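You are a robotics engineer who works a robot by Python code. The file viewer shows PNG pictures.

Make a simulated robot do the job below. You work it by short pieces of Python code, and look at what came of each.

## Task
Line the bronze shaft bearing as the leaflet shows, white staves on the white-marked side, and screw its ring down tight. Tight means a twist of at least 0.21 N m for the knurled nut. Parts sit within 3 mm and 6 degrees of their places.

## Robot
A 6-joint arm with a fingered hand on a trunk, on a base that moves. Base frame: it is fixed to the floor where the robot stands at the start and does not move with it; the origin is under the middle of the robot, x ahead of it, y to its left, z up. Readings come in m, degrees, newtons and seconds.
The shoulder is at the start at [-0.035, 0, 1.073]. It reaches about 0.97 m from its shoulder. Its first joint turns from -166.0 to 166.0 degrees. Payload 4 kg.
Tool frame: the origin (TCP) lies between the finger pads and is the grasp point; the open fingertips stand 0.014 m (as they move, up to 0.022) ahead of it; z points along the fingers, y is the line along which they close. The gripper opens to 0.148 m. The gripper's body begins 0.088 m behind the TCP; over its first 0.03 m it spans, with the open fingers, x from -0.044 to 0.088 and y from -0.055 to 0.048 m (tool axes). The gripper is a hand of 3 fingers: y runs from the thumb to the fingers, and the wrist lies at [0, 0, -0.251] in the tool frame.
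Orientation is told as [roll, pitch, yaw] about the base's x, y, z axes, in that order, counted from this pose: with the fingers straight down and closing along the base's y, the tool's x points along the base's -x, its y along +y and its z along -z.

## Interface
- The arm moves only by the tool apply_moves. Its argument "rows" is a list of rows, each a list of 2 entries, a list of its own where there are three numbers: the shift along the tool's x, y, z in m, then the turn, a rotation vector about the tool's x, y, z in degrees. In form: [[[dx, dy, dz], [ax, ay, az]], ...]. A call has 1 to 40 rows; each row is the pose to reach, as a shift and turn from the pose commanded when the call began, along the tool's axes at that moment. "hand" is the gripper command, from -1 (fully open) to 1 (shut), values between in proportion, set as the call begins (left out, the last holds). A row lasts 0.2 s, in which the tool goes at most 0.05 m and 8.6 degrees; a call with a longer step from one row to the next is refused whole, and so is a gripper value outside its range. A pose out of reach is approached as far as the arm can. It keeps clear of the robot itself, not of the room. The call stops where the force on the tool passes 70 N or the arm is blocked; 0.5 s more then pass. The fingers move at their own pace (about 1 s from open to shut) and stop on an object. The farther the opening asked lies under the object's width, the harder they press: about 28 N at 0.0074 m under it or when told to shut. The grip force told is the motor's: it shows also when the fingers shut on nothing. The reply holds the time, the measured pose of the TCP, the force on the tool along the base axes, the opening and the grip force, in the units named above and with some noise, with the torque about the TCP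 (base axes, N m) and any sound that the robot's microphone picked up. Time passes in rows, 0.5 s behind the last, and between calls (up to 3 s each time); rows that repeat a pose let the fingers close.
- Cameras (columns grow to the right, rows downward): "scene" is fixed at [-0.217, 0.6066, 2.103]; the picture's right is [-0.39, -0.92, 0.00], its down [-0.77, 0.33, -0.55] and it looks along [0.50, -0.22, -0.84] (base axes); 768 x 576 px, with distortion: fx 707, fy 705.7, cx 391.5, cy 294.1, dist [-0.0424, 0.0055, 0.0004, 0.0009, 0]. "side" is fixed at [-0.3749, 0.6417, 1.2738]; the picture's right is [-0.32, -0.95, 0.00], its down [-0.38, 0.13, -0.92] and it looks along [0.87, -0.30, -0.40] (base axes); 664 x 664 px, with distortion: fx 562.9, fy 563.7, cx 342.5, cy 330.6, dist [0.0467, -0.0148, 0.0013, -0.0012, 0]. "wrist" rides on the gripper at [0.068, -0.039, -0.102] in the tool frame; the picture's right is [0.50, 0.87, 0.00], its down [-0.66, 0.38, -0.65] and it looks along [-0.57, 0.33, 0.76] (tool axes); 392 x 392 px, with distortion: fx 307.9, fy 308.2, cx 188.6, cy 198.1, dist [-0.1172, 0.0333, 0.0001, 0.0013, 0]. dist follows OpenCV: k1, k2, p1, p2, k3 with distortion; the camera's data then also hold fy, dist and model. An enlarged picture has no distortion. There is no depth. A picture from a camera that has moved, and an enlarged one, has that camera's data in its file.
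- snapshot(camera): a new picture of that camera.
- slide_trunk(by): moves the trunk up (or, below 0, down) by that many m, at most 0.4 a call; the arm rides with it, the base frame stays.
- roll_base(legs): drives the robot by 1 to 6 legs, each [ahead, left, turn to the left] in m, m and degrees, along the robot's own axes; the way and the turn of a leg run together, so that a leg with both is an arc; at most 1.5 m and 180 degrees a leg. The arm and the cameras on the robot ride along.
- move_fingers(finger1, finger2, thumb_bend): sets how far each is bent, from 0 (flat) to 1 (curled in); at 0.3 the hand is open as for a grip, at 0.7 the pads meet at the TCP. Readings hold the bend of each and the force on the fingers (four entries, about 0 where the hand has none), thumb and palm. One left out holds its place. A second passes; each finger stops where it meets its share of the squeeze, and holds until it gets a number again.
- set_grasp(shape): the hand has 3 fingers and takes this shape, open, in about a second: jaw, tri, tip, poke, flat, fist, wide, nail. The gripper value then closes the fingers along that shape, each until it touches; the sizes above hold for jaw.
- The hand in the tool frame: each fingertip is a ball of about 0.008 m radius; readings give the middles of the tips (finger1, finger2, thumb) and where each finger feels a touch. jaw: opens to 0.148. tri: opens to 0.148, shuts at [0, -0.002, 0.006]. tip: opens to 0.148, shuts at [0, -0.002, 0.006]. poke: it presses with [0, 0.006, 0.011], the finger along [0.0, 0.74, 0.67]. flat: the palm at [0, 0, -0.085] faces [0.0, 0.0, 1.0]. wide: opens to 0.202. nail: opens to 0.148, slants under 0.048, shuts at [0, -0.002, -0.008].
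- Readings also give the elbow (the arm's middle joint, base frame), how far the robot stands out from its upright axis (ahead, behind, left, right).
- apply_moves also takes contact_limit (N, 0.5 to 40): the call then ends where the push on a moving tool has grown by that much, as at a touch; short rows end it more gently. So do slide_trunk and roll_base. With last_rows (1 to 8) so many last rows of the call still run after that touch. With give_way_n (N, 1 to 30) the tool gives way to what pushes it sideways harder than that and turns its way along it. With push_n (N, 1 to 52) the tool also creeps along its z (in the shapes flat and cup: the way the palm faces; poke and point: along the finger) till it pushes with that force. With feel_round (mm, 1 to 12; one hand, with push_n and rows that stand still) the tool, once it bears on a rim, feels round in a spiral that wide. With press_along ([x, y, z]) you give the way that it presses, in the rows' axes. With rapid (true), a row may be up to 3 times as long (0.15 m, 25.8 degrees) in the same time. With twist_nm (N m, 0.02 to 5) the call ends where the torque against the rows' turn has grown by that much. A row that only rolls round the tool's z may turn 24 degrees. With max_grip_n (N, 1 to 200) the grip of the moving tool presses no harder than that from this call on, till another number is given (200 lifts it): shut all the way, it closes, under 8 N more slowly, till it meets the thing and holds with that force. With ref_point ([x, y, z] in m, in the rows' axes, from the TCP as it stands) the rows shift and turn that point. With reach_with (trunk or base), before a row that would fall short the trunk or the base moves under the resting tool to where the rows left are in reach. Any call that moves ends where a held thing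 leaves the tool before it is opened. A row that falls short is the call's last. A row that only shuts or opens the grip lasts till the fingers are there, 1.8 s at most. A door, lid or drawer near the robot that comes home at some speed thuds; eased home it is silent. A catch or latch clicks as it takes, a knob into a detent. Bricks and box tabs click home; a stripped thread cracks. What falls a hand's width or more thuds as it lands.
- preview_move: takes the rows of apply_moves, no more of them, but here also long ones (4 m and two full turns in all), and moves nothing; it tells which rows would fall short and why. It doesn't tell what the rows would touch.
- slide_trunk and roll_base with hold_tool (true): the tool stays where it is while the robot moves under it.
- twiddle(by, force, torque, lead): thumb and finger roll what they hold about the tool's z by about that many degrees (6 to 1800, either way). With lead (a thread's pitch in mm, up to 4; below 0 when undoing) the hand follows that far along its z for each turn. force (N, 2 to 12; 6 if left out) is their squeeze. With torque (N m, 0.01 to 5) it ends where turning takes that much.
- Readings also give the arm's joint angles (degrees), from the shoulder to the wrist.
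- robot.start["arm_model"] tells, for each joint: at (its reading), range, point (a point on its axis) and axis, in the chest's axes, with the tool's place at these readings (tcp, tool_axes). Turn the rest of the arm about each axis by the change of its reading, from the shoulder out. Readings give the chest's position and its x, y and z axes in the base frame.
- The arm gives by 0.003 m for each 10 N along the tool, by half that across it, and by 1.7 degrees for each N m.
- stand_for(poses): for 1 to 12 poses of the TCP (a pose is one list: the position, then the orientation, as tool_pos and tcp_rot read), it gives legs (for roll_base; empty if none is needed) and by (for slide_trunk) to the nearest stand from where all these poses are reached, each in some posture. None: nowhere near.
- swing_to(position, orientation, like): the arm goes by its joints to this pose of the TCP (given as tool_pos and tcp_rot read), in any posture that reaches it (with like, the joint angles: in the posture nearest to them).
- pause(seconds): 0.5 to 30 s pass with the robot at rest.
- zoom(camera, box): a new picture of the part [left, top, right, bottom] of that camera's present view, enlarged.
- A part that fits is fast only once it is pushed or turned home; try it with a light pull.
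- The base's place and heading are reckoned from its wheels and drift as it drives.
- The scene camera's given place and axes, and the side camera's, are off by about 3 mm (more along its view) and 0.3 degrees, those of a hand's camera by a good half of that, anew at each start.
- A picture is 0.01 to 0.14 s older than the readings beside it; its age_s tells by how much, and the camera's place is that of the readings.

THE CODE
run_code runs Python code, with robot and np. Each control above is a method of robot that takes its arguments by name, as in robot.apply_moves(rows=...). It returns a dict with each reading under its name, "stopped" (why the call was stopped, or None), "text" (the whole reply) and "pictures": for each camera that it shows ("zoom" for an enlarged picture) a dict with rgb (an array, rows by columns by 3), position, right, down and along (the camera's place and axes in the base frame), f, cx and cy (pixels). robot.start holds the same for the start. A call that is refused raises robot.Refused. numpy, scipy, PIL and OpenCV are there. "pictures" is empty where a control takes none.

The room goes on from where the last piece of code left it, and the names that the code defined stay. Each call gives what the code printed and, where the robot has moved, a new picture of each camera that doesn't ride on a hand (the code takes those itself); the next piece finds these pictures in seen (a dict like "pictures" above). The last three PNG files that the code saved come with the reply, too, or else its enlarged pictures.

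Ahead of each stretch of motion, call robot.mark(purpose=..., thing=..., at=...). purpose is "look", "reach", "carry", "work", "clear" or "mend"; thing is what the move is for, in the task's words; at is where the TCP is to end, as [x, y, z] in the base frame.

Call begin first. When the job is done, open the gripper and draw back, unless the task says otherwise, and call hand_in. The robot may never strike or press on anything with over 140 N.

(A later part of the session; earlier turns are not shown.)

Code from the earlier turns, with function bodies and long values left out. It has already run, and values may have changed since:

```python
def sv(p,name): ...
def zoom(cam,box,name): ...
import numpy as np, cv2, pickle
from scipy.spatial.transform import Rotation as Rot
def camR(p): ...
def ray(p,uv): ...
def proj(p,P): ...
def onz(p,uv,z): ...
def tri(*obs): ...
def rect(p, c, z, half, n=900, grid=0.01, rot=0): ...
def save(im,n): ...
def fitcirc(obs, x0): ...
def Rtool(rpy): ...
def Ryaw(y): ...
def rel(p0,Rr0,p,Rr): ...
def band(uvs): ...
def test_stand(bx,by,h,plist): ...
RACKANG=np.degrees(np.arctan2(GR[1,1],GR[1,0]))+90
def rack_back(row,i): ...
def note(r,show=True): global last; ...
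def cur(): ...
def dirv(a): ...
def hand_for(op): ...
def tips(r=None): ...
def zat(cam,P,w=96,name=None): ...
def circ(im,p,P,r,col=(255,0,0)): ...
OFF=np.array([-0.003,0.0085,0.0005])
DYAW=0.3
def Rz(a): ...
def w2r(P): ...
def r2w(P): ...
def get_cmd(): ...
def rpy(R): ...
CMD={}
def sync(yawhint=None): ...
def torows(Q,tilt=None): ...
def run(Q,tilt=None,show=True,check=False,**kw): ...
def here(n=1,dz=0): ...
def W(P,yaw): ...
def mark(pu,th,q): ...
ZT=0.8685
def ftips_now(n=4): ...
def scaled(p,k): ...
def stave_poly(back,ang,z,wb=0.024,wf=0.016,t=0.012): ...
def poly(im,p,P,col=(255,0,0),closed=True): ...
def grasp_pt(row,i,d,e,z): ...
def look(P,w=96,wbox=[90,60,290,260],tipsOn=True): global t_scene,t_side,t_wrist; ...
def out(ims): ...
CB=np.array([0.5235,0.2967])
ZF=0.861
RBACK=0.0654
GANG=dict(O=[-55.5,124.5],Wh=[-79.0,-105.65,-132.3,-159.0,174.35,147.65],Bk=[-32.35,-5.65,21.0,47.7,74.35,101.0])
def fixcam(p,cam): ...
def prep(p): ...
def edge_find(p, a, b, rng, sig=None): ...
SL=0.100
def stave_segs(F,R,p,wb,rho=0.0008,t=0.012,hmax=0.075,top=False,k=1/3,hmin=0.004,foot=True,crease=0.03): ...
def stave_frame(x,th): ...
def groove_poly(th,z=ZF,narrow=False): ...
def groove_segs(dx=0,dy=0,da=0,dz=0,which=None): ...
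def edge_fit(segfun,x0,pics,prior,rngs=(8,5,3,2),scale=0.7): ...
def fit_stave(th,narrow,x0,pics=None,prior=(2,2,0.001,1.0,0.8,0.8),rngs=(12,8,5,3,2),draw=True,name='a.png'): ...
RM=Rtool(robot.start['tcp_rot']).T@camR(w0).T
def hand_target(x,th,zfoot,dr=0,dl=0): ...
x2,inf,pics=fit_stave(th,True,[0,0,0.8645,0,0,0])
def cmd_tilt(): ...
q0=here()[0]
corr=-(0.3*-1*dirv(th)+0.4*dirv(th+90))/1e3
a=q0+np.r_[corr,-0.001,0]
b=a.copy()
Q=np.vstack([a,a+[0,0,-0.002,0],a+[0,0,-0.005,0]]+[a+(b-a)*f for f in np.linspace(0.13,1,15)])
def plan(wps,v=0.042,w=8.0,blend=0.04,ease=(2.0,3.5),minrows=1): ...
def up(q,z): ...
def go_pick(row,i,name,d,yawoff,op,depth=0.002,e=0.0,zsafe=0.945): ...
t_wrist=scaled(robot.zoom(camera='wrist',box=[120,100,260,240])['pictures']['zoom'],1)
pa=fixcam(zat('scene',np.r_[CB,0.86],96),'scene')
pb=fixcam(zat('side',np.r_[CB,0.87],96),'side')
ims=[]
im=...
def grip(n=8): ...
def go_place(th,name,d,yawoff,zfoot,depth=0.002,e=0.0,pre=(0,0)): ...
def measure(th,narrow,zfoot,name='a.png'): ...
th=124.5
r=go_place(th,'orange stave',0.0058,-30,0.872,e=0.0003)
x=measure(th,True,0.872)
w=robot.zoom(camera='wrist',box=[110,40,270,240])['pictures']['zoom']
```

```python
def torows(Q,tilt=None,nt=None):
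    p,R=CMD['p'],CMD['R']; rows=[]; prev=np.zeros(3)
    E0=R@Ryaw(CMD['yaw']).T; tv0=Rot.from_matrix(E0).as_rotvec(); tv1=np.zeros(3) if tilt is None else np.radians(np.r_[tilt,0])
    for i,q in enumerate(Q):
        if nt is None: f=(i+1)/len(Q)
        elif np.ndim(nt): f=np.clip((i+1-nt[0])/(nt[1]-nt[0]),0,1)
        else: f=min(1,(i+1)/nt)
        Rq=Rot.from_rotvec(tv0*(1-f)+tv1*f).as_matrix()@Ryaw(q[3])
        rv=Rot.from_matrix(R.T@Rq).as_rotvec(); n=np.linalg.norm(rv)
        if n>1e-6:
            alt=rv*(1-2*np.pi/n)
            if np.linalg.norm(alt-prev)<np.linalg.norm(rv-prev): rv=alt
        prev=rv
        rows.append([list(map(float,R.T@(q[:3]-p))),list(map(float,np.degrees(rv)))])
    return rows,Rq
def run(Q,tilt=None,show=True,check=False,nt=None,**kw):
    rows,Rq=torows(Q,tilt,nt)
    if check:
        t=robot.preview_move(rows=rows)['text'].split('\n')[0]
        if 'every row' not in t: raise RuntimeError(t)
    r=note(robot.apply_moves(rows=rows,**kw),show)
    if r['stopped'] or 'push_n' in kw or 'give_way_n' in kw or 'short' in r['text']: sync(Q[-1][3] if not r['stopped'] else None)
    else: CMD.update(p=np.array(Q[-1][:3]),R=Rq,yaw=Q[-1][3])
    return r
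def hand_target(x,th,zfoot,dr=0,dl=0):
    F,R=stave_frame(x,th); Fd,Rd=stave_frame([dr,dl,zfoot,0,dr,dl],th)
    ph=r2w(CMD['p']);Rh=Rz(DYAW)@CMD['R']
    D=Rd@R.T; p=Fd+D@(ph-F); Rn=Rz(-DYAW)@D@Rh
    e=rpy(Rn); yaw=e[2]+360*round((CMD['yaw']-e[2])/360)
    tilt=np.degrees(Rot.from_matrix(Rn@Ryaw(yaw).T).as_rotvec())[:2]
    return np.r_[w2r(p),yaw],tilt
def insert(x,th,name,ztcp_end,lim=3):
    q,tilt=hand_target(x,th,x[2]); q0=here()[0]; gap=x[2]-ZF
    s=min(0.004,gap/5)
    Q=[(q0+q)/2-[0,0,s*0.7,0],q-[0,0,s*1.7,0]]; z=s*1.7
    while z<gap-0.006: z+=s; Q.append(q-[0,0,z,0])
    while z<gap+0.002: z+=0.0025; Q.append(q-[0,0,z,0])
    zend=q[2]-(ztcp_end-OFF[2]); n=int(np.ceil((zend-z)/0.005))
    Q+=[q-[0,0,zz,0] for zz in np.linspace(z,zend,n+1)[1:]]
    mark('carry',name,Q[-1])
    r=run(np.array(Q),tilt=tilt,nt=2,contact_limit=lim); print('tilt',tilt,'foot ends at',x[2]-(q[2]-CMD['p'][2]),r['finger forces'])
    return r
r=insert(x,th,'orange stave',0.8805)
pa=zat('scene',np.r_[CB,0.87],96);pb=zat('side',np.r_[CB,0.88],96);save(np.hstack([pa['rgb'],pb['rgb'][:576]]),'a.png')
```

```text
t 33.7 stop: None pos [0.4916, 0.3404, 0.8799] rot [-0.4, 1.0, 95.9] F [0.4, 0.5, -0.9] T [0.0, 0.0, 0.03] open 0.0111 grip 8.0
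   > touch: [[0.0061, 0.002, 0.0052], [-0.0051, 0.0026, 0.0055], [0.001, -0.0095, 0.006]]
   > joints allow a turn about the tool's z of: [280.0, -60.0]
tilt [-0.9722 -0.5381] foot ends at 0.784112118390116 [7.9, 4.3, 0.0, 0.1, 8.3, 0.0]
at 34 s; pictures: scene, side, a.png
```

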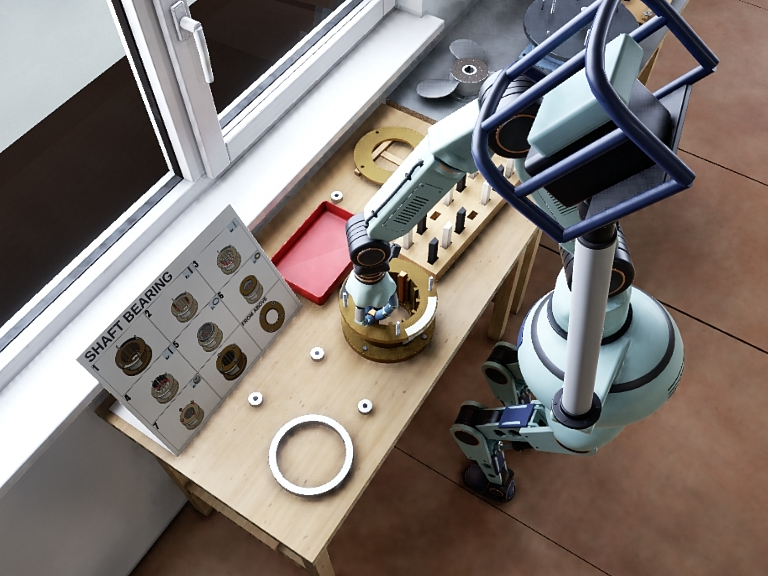

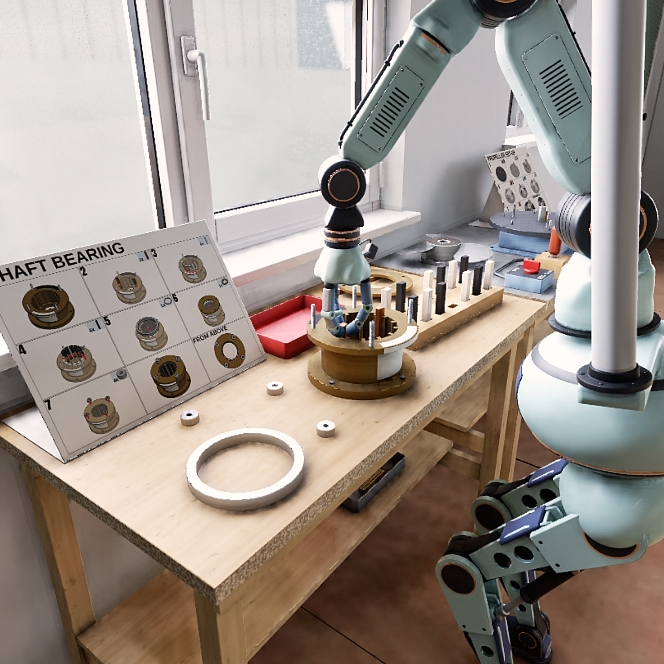

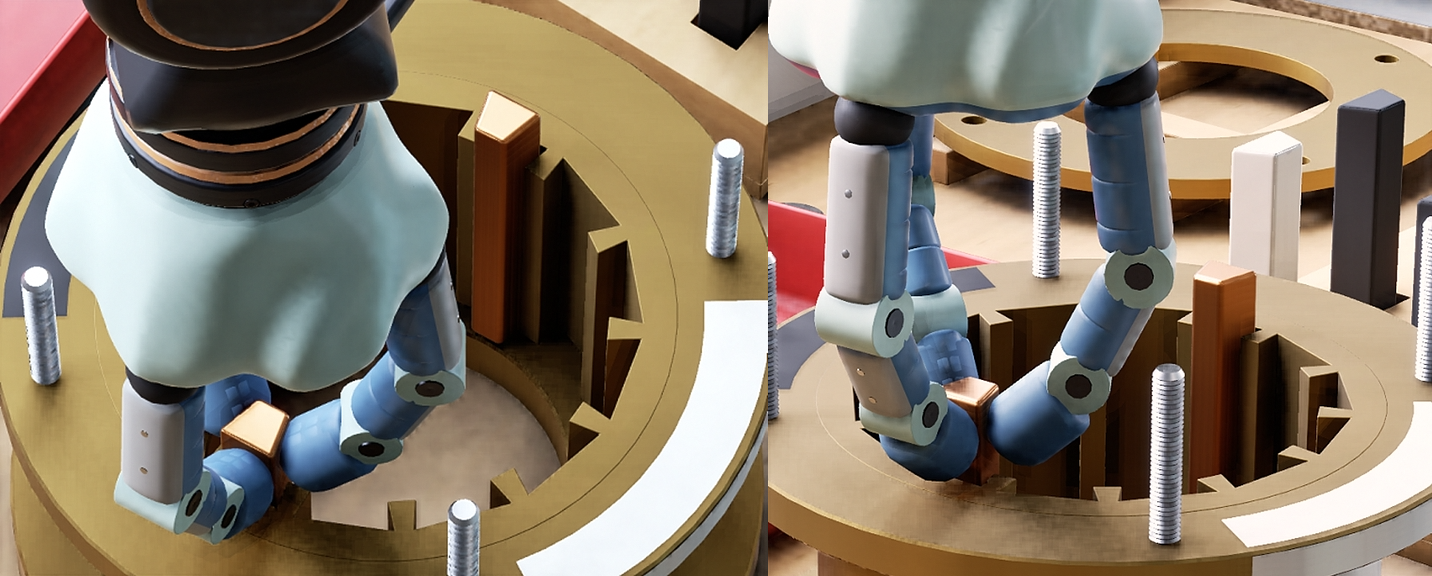

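```python
g=go_pick('n',1,'white stave',0.0026,30,0.046,depth=0.001)
def rackview(g):
    pa=zat('scene',g,96);pb=zat('side',g,96);w=robot.zoom(camera='wrist',box=[110,100,270,260])['pictures']['zoom']
    save(np.hstack([pa['rgb'][92:484,188:580],pb['rgb'][136:528,136:528],w['rgb']]),'b.png')
rackview(g)
pa=fixcam(zat('scene',np.r_[CB,0.87],96),'scene');im=pa['rgb'].copy()
for a in GANG['O']: poly(im,pa,stave_poly(CB+RBACK*dirv(a),a,0.879,0.016,0.0098,0.013),(0,255,0))
save(im,'a.png')
```

```text
t 37.1 stop: None pos [0.6482, 0.0959, 0.8678] rot [0.0, -0.1, 59.6] F [-0.7, -0.4, -0.6] T [-0.01, -0.02, -0.02] open 0.0454 grip 0.1
   > joints allow a turn about the tool's z of: [300.0, -40.0]
15 rows; aim [ 0.6478  0.0943  0.867  59.4618] [[0.0263, 0.0149, 0.0053], [-0.0258, 0.015, 0.0063], [-0.0004, -0.0306, 0.006]]
at 37 s; pictures: scene, side, b.png, a.png
```

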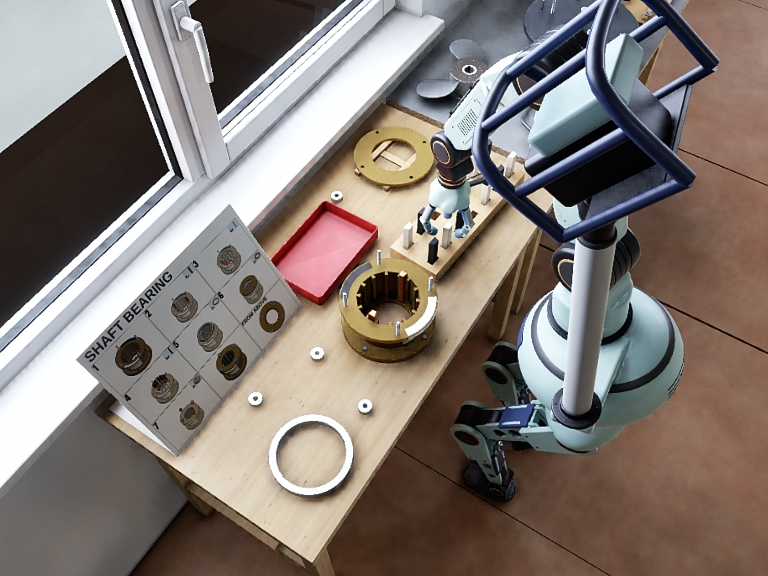

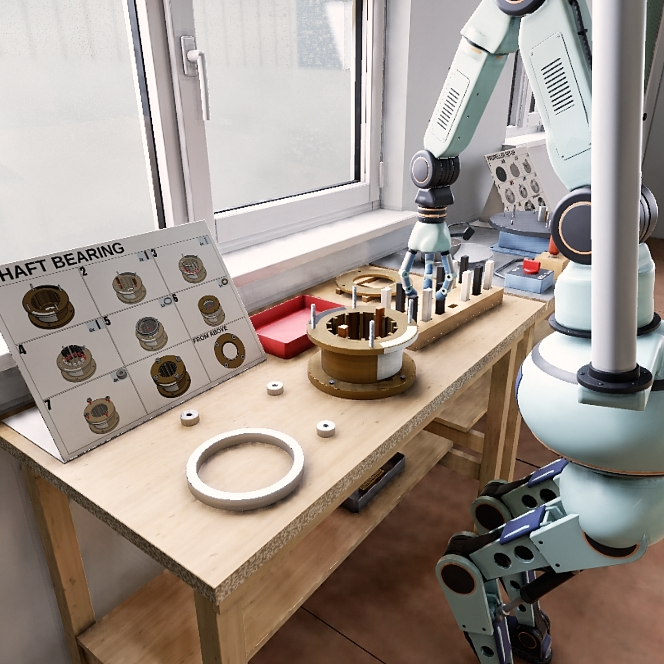

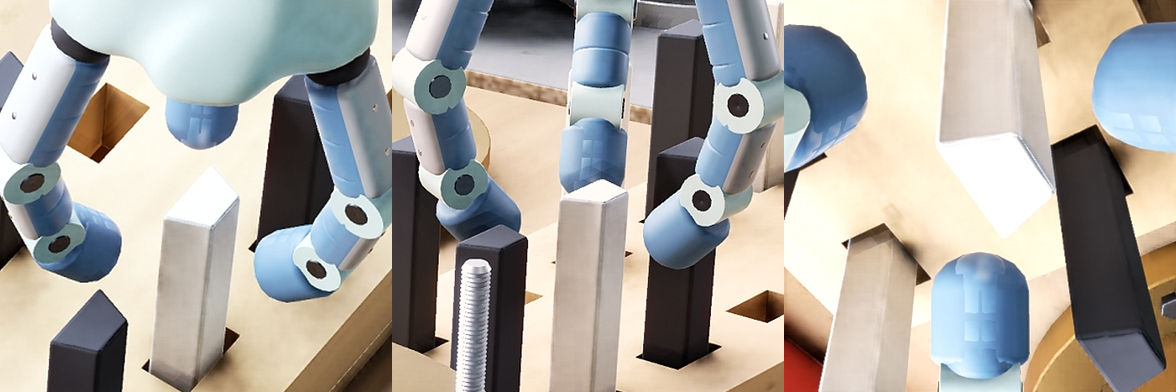

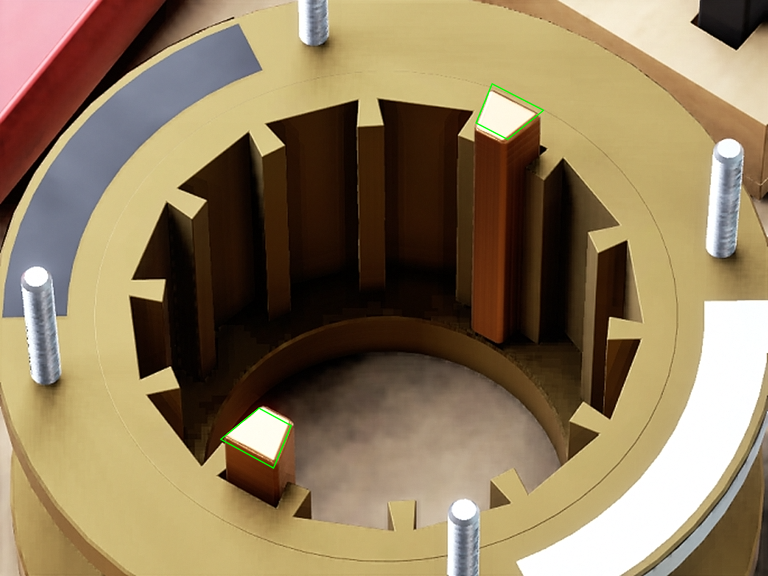

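```python
r=run(here(2),hand=1,max_grip_n=8); print(r['fingertips'],r['finger forces']); rackview(g)
```

```text
t 39.1 stop: None pos [0.6481, 0.0959, 0.8678] rot [0.0, -0.1, 59.6] F [-0.7, -0.3, -0.7] T [-0.01, 0.06, -0.03] open 0.0211 grip 5.3
   > mean force: [-0.02, 0.01, -0.05]
   > touch: [[0.0107, 0.0069, 0.0047], [-0.0058, 0.0075, 0.0038], [0.002, -0.0104, 0.0048]]
   > joints allow a turn about the tool's z of: [300.0, -40.0]
[[0.0148, 0.0092, 0.0052], [-0.0124, 0.0064, 0.0038], [-0.0004, -0.0153, 0.0045]] [5.0, 2.8, 0.0, 0.0, 2.4, 0.0]
at 39 s; pictures: scene, side, b.png
```

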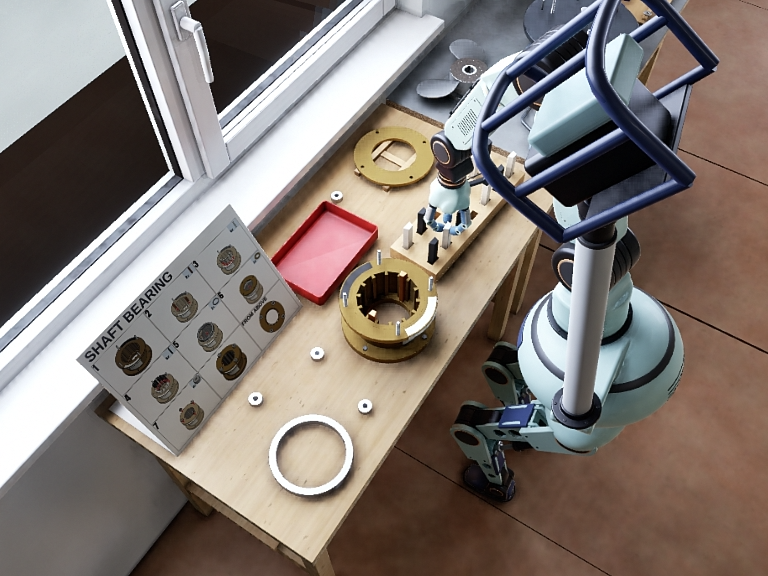

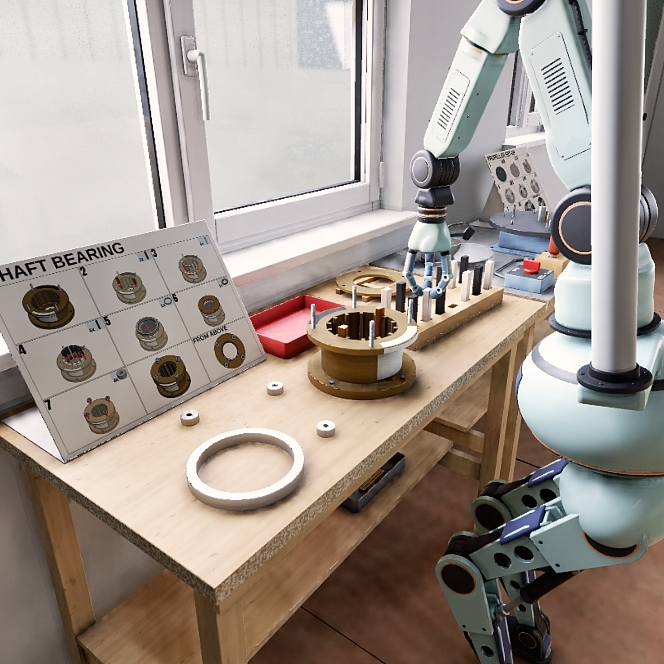

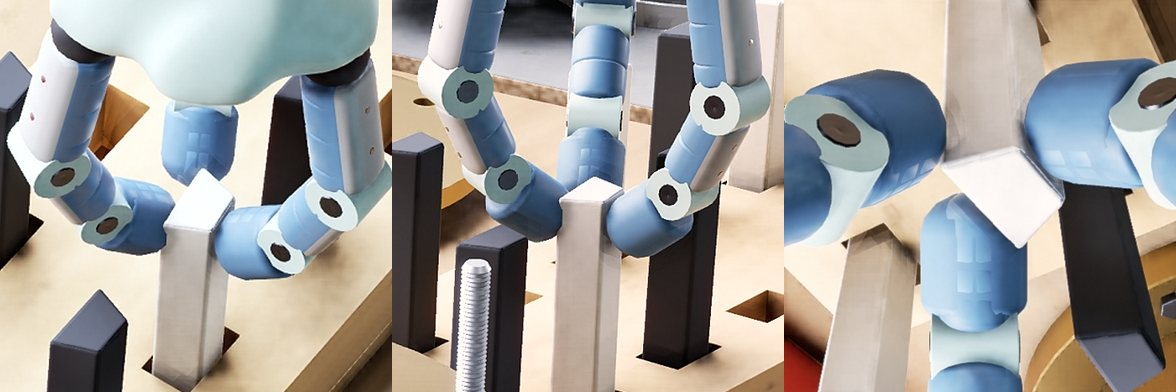

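```python
th=-105.65
r=go_place(th,'white stave',0.0026,30,0.872,depth=0.001)
x=measure(th,False,0.872)
w=robot.zoom(camera='wrist',box=[100,40,280,240])['pictures']['zoom'];sv(w,'b.png')
```

```text
t 44.4 stop: None pos [0.509, 0.2291, 0.9717] rot [0.1, -0.3, -75.7] F [0.4, -0.4, 0.0] T [0.02, -0.02, -0.01] open 0.0189 grip 7.5
   > touch: [[0.0076, 0.0033, 0.0034], [-0.006, 0.0065, 0.0041], [0.0003, -0.0045, 0.0039]]
   > joints allow a turn about the tool's z of: [120.0, -220.0]
25 rows; aim [  0.5099   0.2289   0.9705 -75.95  ] [[0.0128, 0.0021, 0.0027], [-0.0117, 0.0086, 0.0057], [-0.0001, -0.0116, 0.0026]]
stave: foot r -3.44 l -0.99 z 0.8755 yaw 1.7 top r -0.44 l -1.48 (21, 0.45)
at 44 s; pictures: scene, side, a.png, b.png
```

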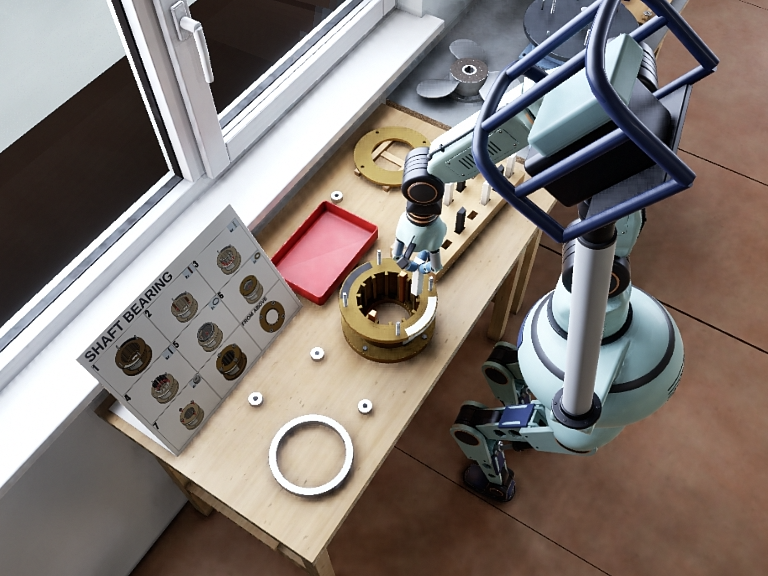

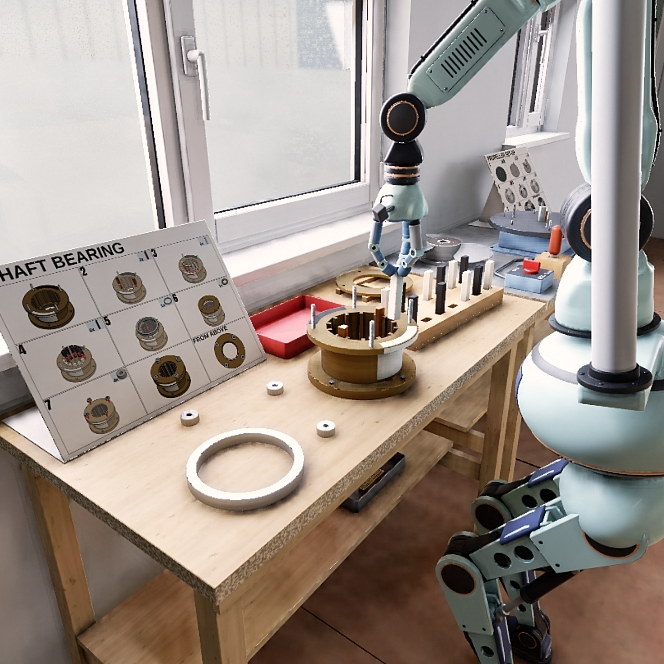

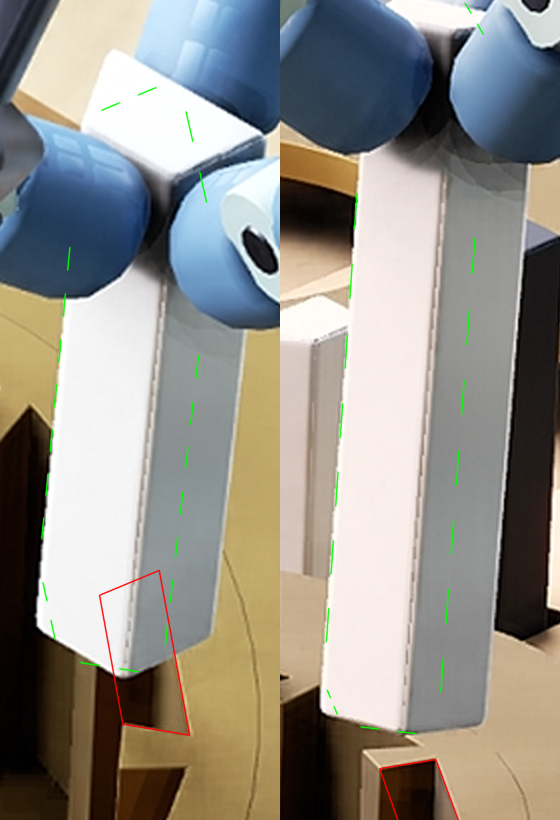

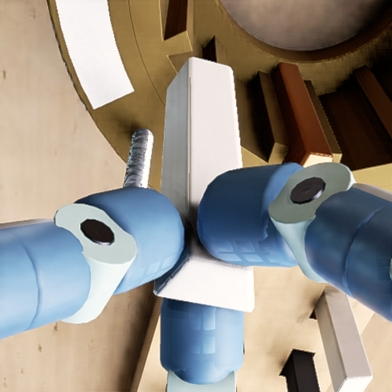

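```python
pics=[fixcam(zat(c,np.r_[CB+0.06*dirv(th),0.915],w),c) for c,w in (('scene',96),('side',100))]
best=[]
for yw in (46,53,60):
    for dr,dl in ((0,0),(2,-3),(2,3)):
        xx,inf,_=fit_stave(th,False,[dr,dl,0.875,yw,dr+1,dl],pics,prior=(3,3,0.002,4,3,3),rngs=(16,11,7,4,3,2),draw=False); best.append((inf[1]-inf[0]*0.02,xx,inf))
best.sort(key=lambda b:b[0])
for b in best[:4]: print(b[1],b[2])
x,inf,_=fit_stave(th,False,best[0][1],pics,prior=(2,2,0.002,3,2,2),rngs=(4,3,2));print(x,inf)
```

```text
[-2.0247 -2.9676  0.8745 47.7177  2.6864  5.2234] (44, 0.42)
[-2.0404 -3.1452  0.8746 47.0994  2.6527  5.1509] (43, 0.42)
[-2.0811 -3.2841  0.8747 47.3303  2.6553  5.0993] (43, 0.43)
[-2.1691 -3.5338  0.8748 48.4193  2.685   5.0682] (43, 0.43)
[-2.1038 -3.3242  0.8747 47.6391  2.6712  5.1371] (43, 0.45)
at 44 s; pictures: a.png
```

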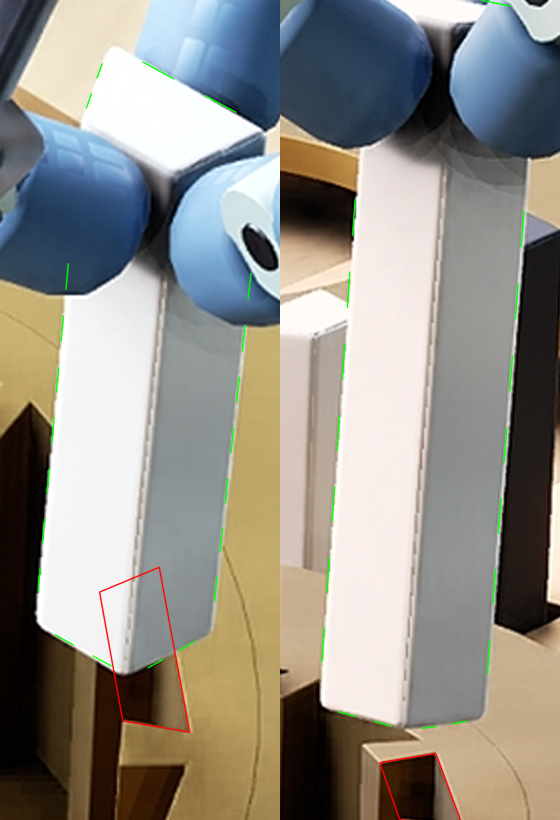

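```python
def hand_target(x,th,zfoot,dr=0,dl=0,th2=None):
    F,R=stave_frame(x,th); Fd,Rd=stave_frame([dr,dl,zfoot,0,dr,dl],th if th2 is None else th2)
    ph=r2w(CMD['p']);Rh=Rz(DYAW)@CMD['R']
    D=Rd@R.T; p=Fd+D@(ph-F); Rn=Rz(-DYAW)@D@Rh
    e=rpy(Rn); yaw=e[2]+360*round((CMD['yaw']-e[2])/360)
    tilt=np.degrees(Rot.from_matrix(Rn@Ryaw(yaw).T).as_rotvec())[:2]
    return np.r_[w2r(p),yaw],tilt
q,tilt=hand_target(x,th,0.882,th2=-79.0);print(q,tilt)
mark('mend','white stave',q)
Q=plan([q],v=0.012,w=7,ease=(1.5,3.5))
r=run(Q,tilt=tilt,nt=len(Q)-2,check=True)
th=-79.0
x=measure(th,False,0.882)
w=robot.zoom(camera='wrist',box=[100,40,280,240])['pictures']['zoom'];sv(w,'b.png')
```

```text
[  0.5334   0.2332   0.9779 -96.9983] [-5.0842 -2.2237]
t 45.8 stop: None pos [0.5336, 0.233, 0.9792] rot [2.7, -4.7, -97.0] F [0.1, 0.3, 0.1] T [0.01, 0.0, -0.01] open 0.0193 grip 7.8
   > touch: [[0.0066, 0.0035, 0.0054], [-0.0063, 0.0067, 0.0039], [0.0001, -0.0048, 0.0041]]
   > joints allow a turn about the tool's z of: [100.0, -240.0]
stave: foot r -1.64 l 0.84 z 0.8822 yaw -2.1 top r -0.99 l -0.09 (38, 0.18)
at 46 s; pictures: scene, side, a.png, b.png
```

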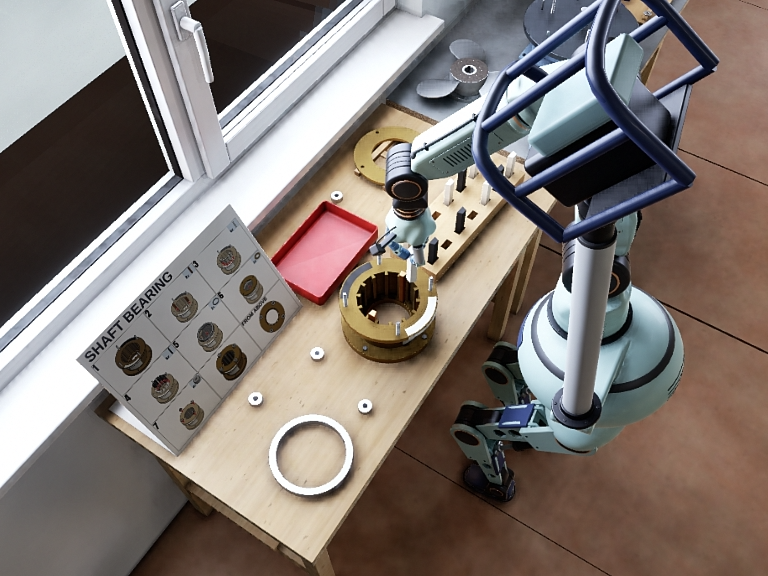

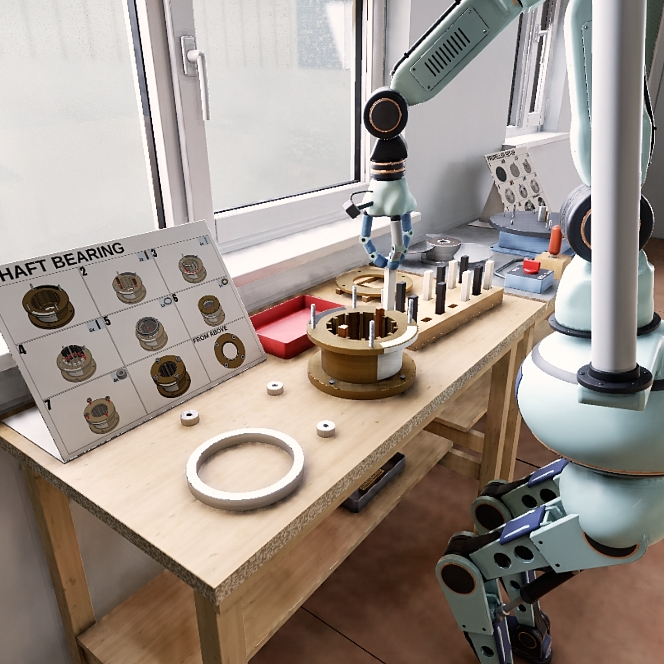

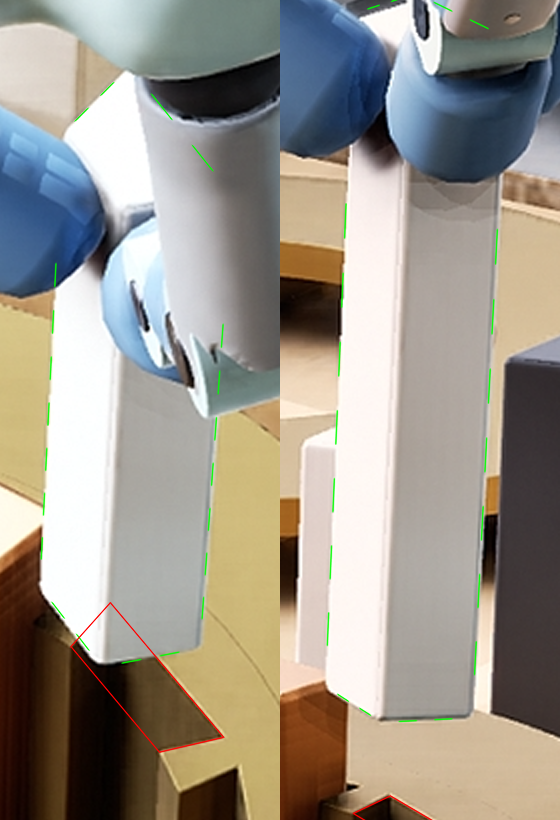

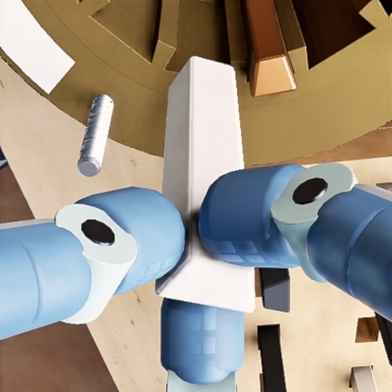

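```python
MOUNT=np.array([0.0684,-0.0395,-0.1028])
def wrist_pic(box,k=1):
    p=robot.zoom(camera='wrist',box=box)['pictures']['zoom']
    Rw=Rz(DYAW)@CMD['R']; Rc=(Rw@RM).T
    q=dict(p);q.update(position=r2w(CMD['p'])+Rw@MOUNT,right=Rc[0],down=Rc[1],along=Rc[2])
    return scaled(q,k) if k!=1 else q
def wrist_check(x,th,narrow=False,name='b.png'):
    # fits the stave's top face in the wrist picture: gives its yaw against the groove
    p=wrist_pic([150,140,240,230]); wb,wf=(0.016,0.0098) if narrow else (0.024,0.0152)
    def P4(y):
        z=x[2]+SL; back=CB+(RBACK+(x[4]+y[0])/1e3)*dirv(th)+(x[5]+y[1])/1e3*dirv(th+90)
        c=back-0.0065*dirv(th); return stave_poly(c+0.0062*dirv(th+y[2]),th+y[2],z,wb-0.0006,wf-0.0004,0.0124)
    def sf(y,k):
        P=P4(y);S=[]
        for A,B,n in((P[0],P[1],5),(P[1],P[2],2),(P[3],P[0],2)):
            f=np.linspace(0.08,0.92 if n==5 else 0.6,n+1) if not(n==2 and A is P[3]) else np.linspace(0.4,0.92,n+1)
            S+=[[A+(B-A)*a,A+(B-A)*b] for a,b in zip(f[:-1],f[1:])]
        return proj(p,np.array(S))
    y,M,inf=edge_fit(sf,[0,0,x[3]],[p],[2,2,4],rngs=(28,16,8,4,3))
    im=p['rgb'].copy();poly(im,p,P4(y),(0,200,0));save(im,name);print('wrist: shift',y[:2],'yaw %.1f'%y[2],inf);return y
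y=wrist_check(x,th)
```

```text
wrist: shift [-3.9613 -0.5261] yaw -2.6 (9, 0.15)
at 46 s; pictures: b.png
```

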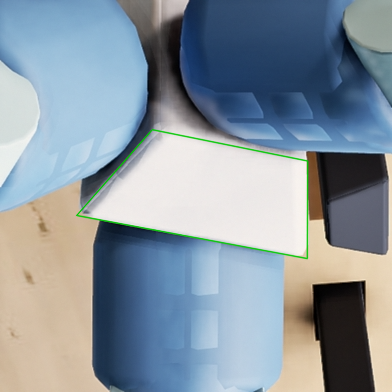

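```python
x[3]=-2.3
r=insert(x,th,'white stave',0.899)
def bview(name='a.png',z=0.88):
    pa=zat('scene',np.r_[CB,z-0.01],96);pb=zat('side',np.r_[CB,z],96);save(np.hstack([pa['rgb'],pb['rgb'][44:620]]),name)
bview()
```

```text
t 50.0 stop: None pos [0.5331, 0.2321, 0.8981] rot [2.5, -5.2, -94.9] F [-0.2, 0.5, -0.9] T [0.01, 0.03, 0.0] open 0.0183 grip 8.2
   > touch: [[0.0065, 0.0038, 0.0044], [-0.0064, 0.0075, 0.0047], [-0.0009, -0.0044, 0.0036]]
   > joints allow a turn about the tool's z of: [100.0, -240.0]
tilt [-5.4794 -1.9861] foot ends at 0.8026990189075083 [6.1, 6.0, 0.1, 0.0, 0.8, 0.0]
at 50 s; pictures: scene, side, a.png
```

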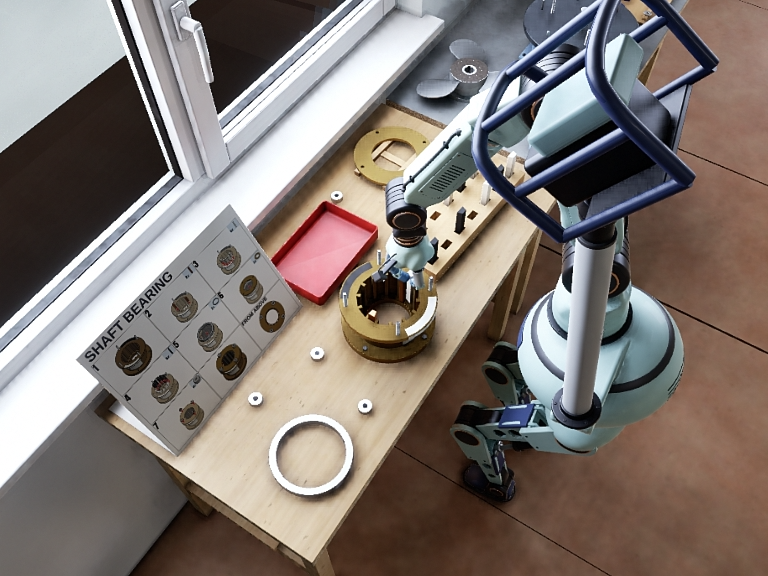

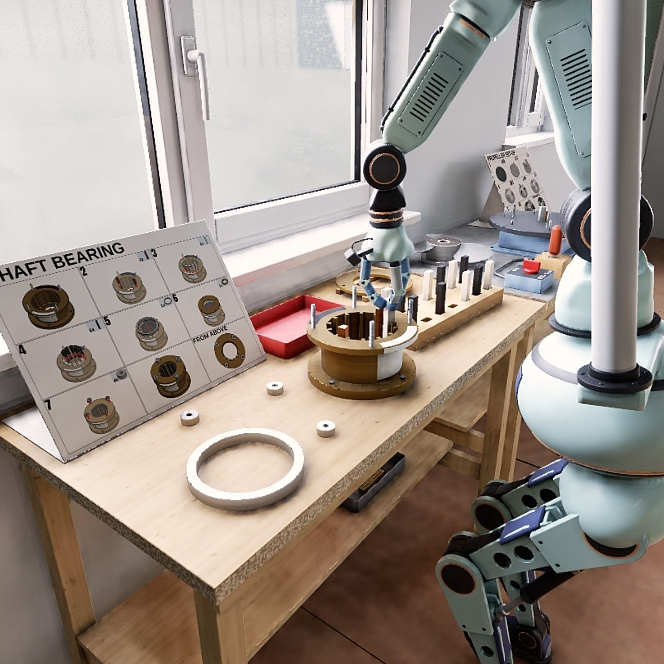

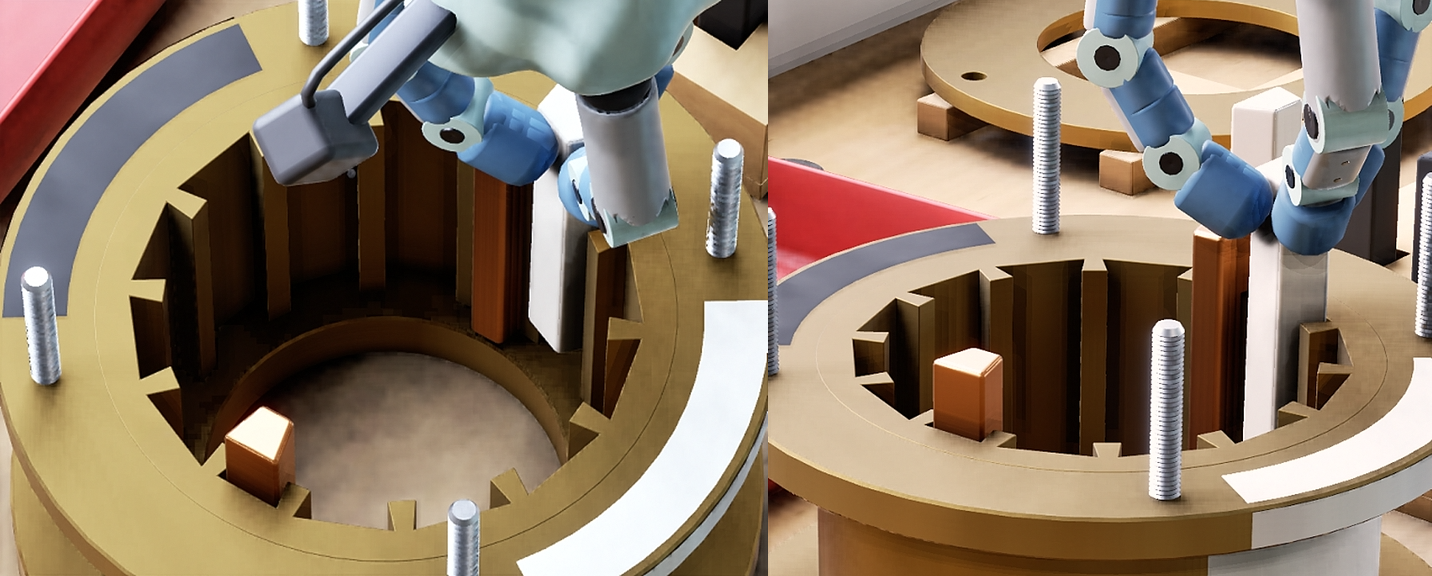

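```python
g=go_pick('f',0,'white stave',0.0075,-30,0.046,depth=0.003)
def rack_check(row,i,name='b.png'):
    p=wrist_pic([140,130,250,240])
    def P4(y):
        c=rack_back(row,i)+(y[0]/1e3-0.0065)*dirv(RACKANG)+y[1]/1e3*dirv(RACKANG+90); return stave_poly(c+0.0062*dirv(RACKANG+y[2]),RACKANG+y[2],ZT,0.0234,0.0148,0.0124)
    def sf(y,k):
        P=P4(y);S=[]
        for j,n in enumerate((4,2,2,2)):
            A,B=P[j],P[(j+1)%4];f=np.linspace(0.1,0.9,n+1);S+=[[A+(B-A)*a,A+(B-A)*b] for a,b in zip(f[:-1],f[1:])]
        return proj(p,np.array(S))
    Rw=Rz(DYAW)@CMD['R']; b=(Rw@np.array([0.866,-0.5,0]))[:2]*2.0
    y,M,inf=edge_fit(sf,[b@dirv(RACKANG),b@dirv(RACKANG+90),0],[p],[2,2,2],rngs=(22,14,8,4,3))
    im=p['rgb'].copy();poly(im,p,P4(y),(0,200,0));save(im,name)
    dw=y[0]*dirv(RACKANG)+y[1]*dirv(RACKANG+90)
    print('wrist sees the stave shifted',y,inf,'in tool frame',(Rw.T@np.r_[dw,0])[:2],'along/across camera',(Rw.T@np.r_[dw,0])@[0.866,-0.5,0],(Rw.T@np.r_[dw,0])@[0.5,0.866,0]);return y
y=rack_check('f',0)
def seated(name='a.png',angs=()):
    pa=fixcam(zat('scene',np.r_[CB,0.87],96),'scene');pb=fixcam(zat('side',np.r_[CB,0.87],96),'side');ims=[]
    for p in (pa,pb):
        im=p['rgb'].copy()
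        for a in angs: poly(im,p,stave_poly(CB+(RBACK-0.0005)*dirv(a),a,0.879,0.024,0.0152,0.013),(0,255,0))
        ims.append(im)
    save(np.hstack([ims[0][:,64:704],ims[1][44:620]]),name)
seated(angs=[-79])
```

```text
t 54.3 stop: None pos [0.6778, 0.175, 0.8655] rot [0.1, -0.2, -0.5] F [-0.1, -0.2, 0.2] T [-0.02, 0.03, 0.0] open 0.0464 grip 0.0
   > joints allow a turn about the tool's z of: [230.0, -110.0]
19 rows; aim [ 0.677   0.1739  0.865  -0.5382] [[0.0266, 0.0155, 0.0063], [-0.0267, 0.016, 0.0054], [-0.0001, -0.0307, 0.0052]]
wrist sees the stave shifted [-1.7166  0.8177  0.0365] (10, 0.23) in tool frame [ 1.8954 -0.1502] along/across camera 1.7165042110974773 0.8176732405296031
at 54 s; pictures: scene, side, b.png, a.png
```

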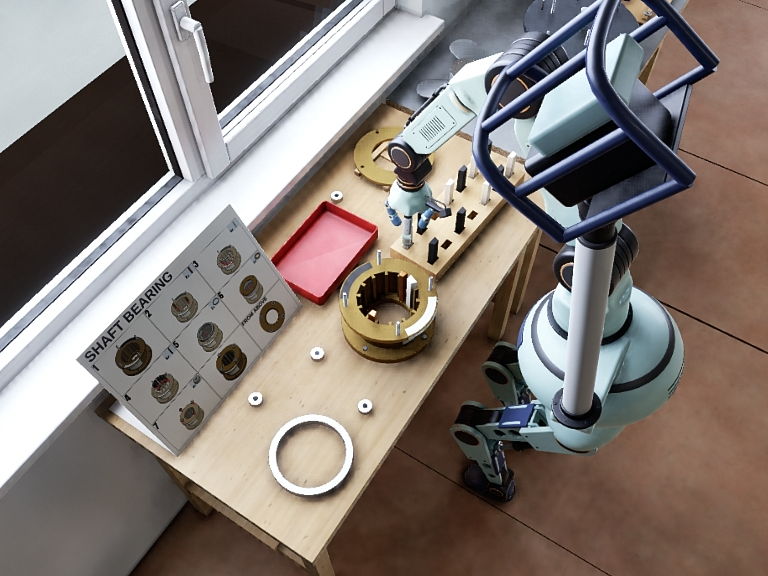

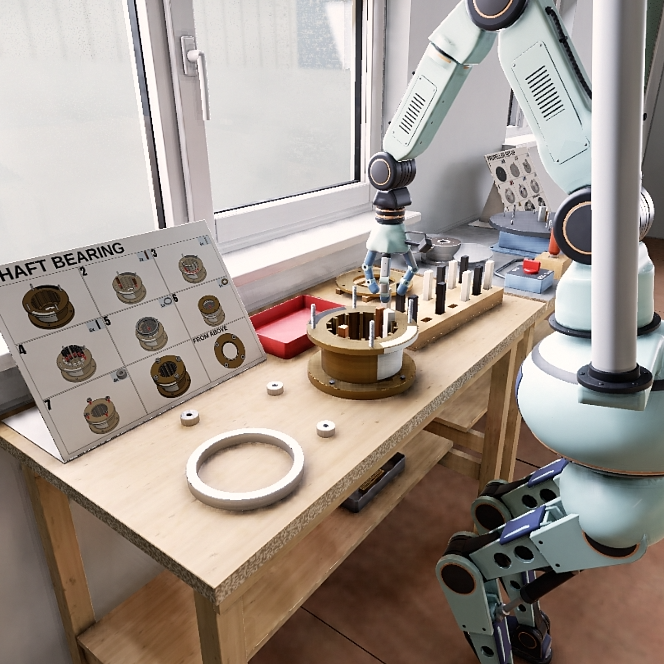

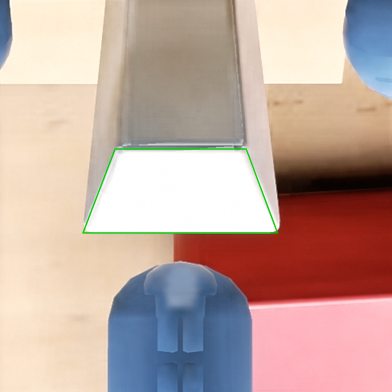

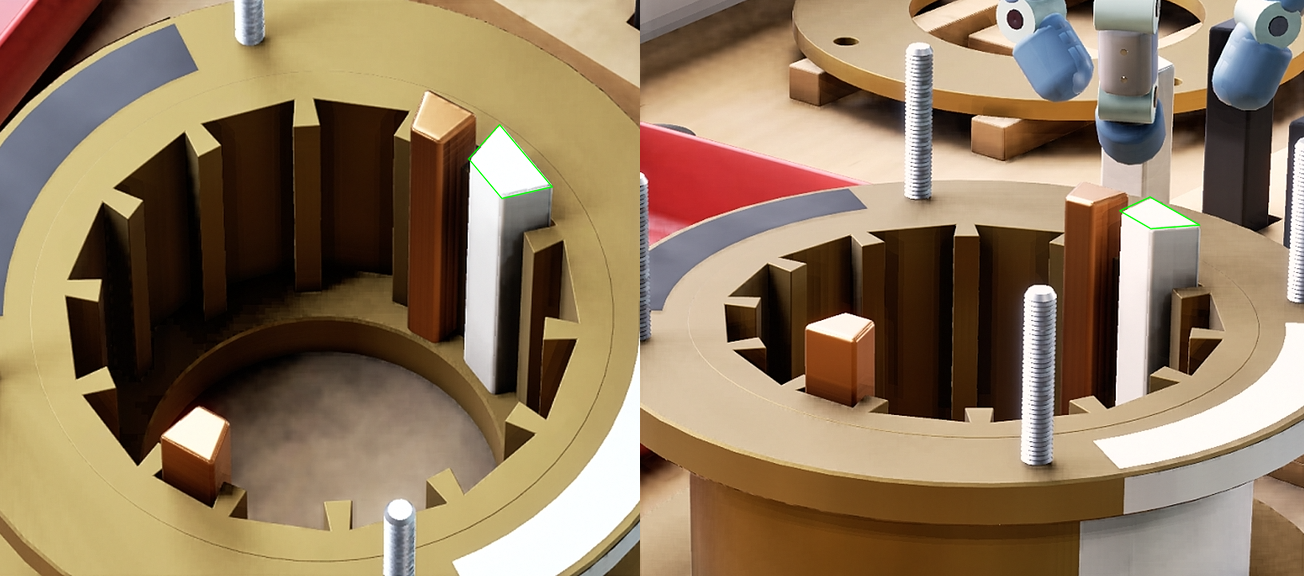

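```python
r=run(here(2),hand=1,max_grip_n=8); print(r['fingertips'],r['finger forces'])
y=rack_check('f',0,'c.png')
th=-132.3
r=go_place(th,'white stave',0.0075,-30,0.874,depth=0.003)
x=measure(th,False,0.874)
y=wrist_check(x,th)
```

```text
t 56.2 stop: None pos [0.6778, 0.1752, 0.8655] rot [0.1, -0.2, -0.5] F [-0.1, 0.1, 0.2] T [0.01, 0.02, 0.03] open 0.0162 grip 7.8
   > mean force: [-0.24, 0.04, 0.24]
   > touch: [[0.0091, 0.0041, 0.005], [-0.0046, 0.0027, 0.0044], [0.0005, -0.0108, 0.0057]]
   > joints allow a turn about the tool's z of: [230.0, -110.0]
[[0.0129, 0.0075, 0.0053], [-0.0099, 0.0061, 0.0048], [-0.0002, -0.016, 0.005]] [7.1, 7.0, 0.1, 0.0, 6.6, 0.0]
wrist sees the stave shifted [-3.4187 -0.236   0.2263] (9, 0.29) in tool frame [ 2.8427 -1.9137] along/across camera 3.4186650855292484 -0.2359243653703709
t 57.7 stop: stopped in row 6: the held thing left the tool; the commanded pose is now the measured one pos [0.6762, 0.1749, 0.9713] rot [0.1, -0.3, -0.7] F [-0.5, 0.2, 0.2] T [0.0, -0.01, -0.01] open 0.0007 grip 0.1
   > joints allow a turn about the tool's z of: [230.0, -110.0]
   > stopped in row 6: the held thing left the tool; the commanded pose is now the measured one
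28 rows; aim [   0.4879    0.2467    0.9705 -162.6   ] [[0.0089, 0.0034, 0.0064], [-0.0056, 0.0045, 0.0072], [0.0, -0.0101, 0.0062]]
stave: foot r -2.00 l -1.08 z 0.8708 yaw 3.1 top r -1.89 l -1.35 (17, 0.18)
numpy/_core/fromnumeric.py:3860: RuntimeWarning: Mean of empty slice.
  return _methods._mean(a, axis=axis, dtype=dtype,
numpy/_core/_methods.py:144: RuntimeWarning: invalid value encountered in scalar divide
  ret = ret.dtype.type(ret / rcount)
wrist: shift [0. 0.] yaw 3.1 (0, nan)
at 58 s; pictures: scene, side, c.png, a.png, b.png
```

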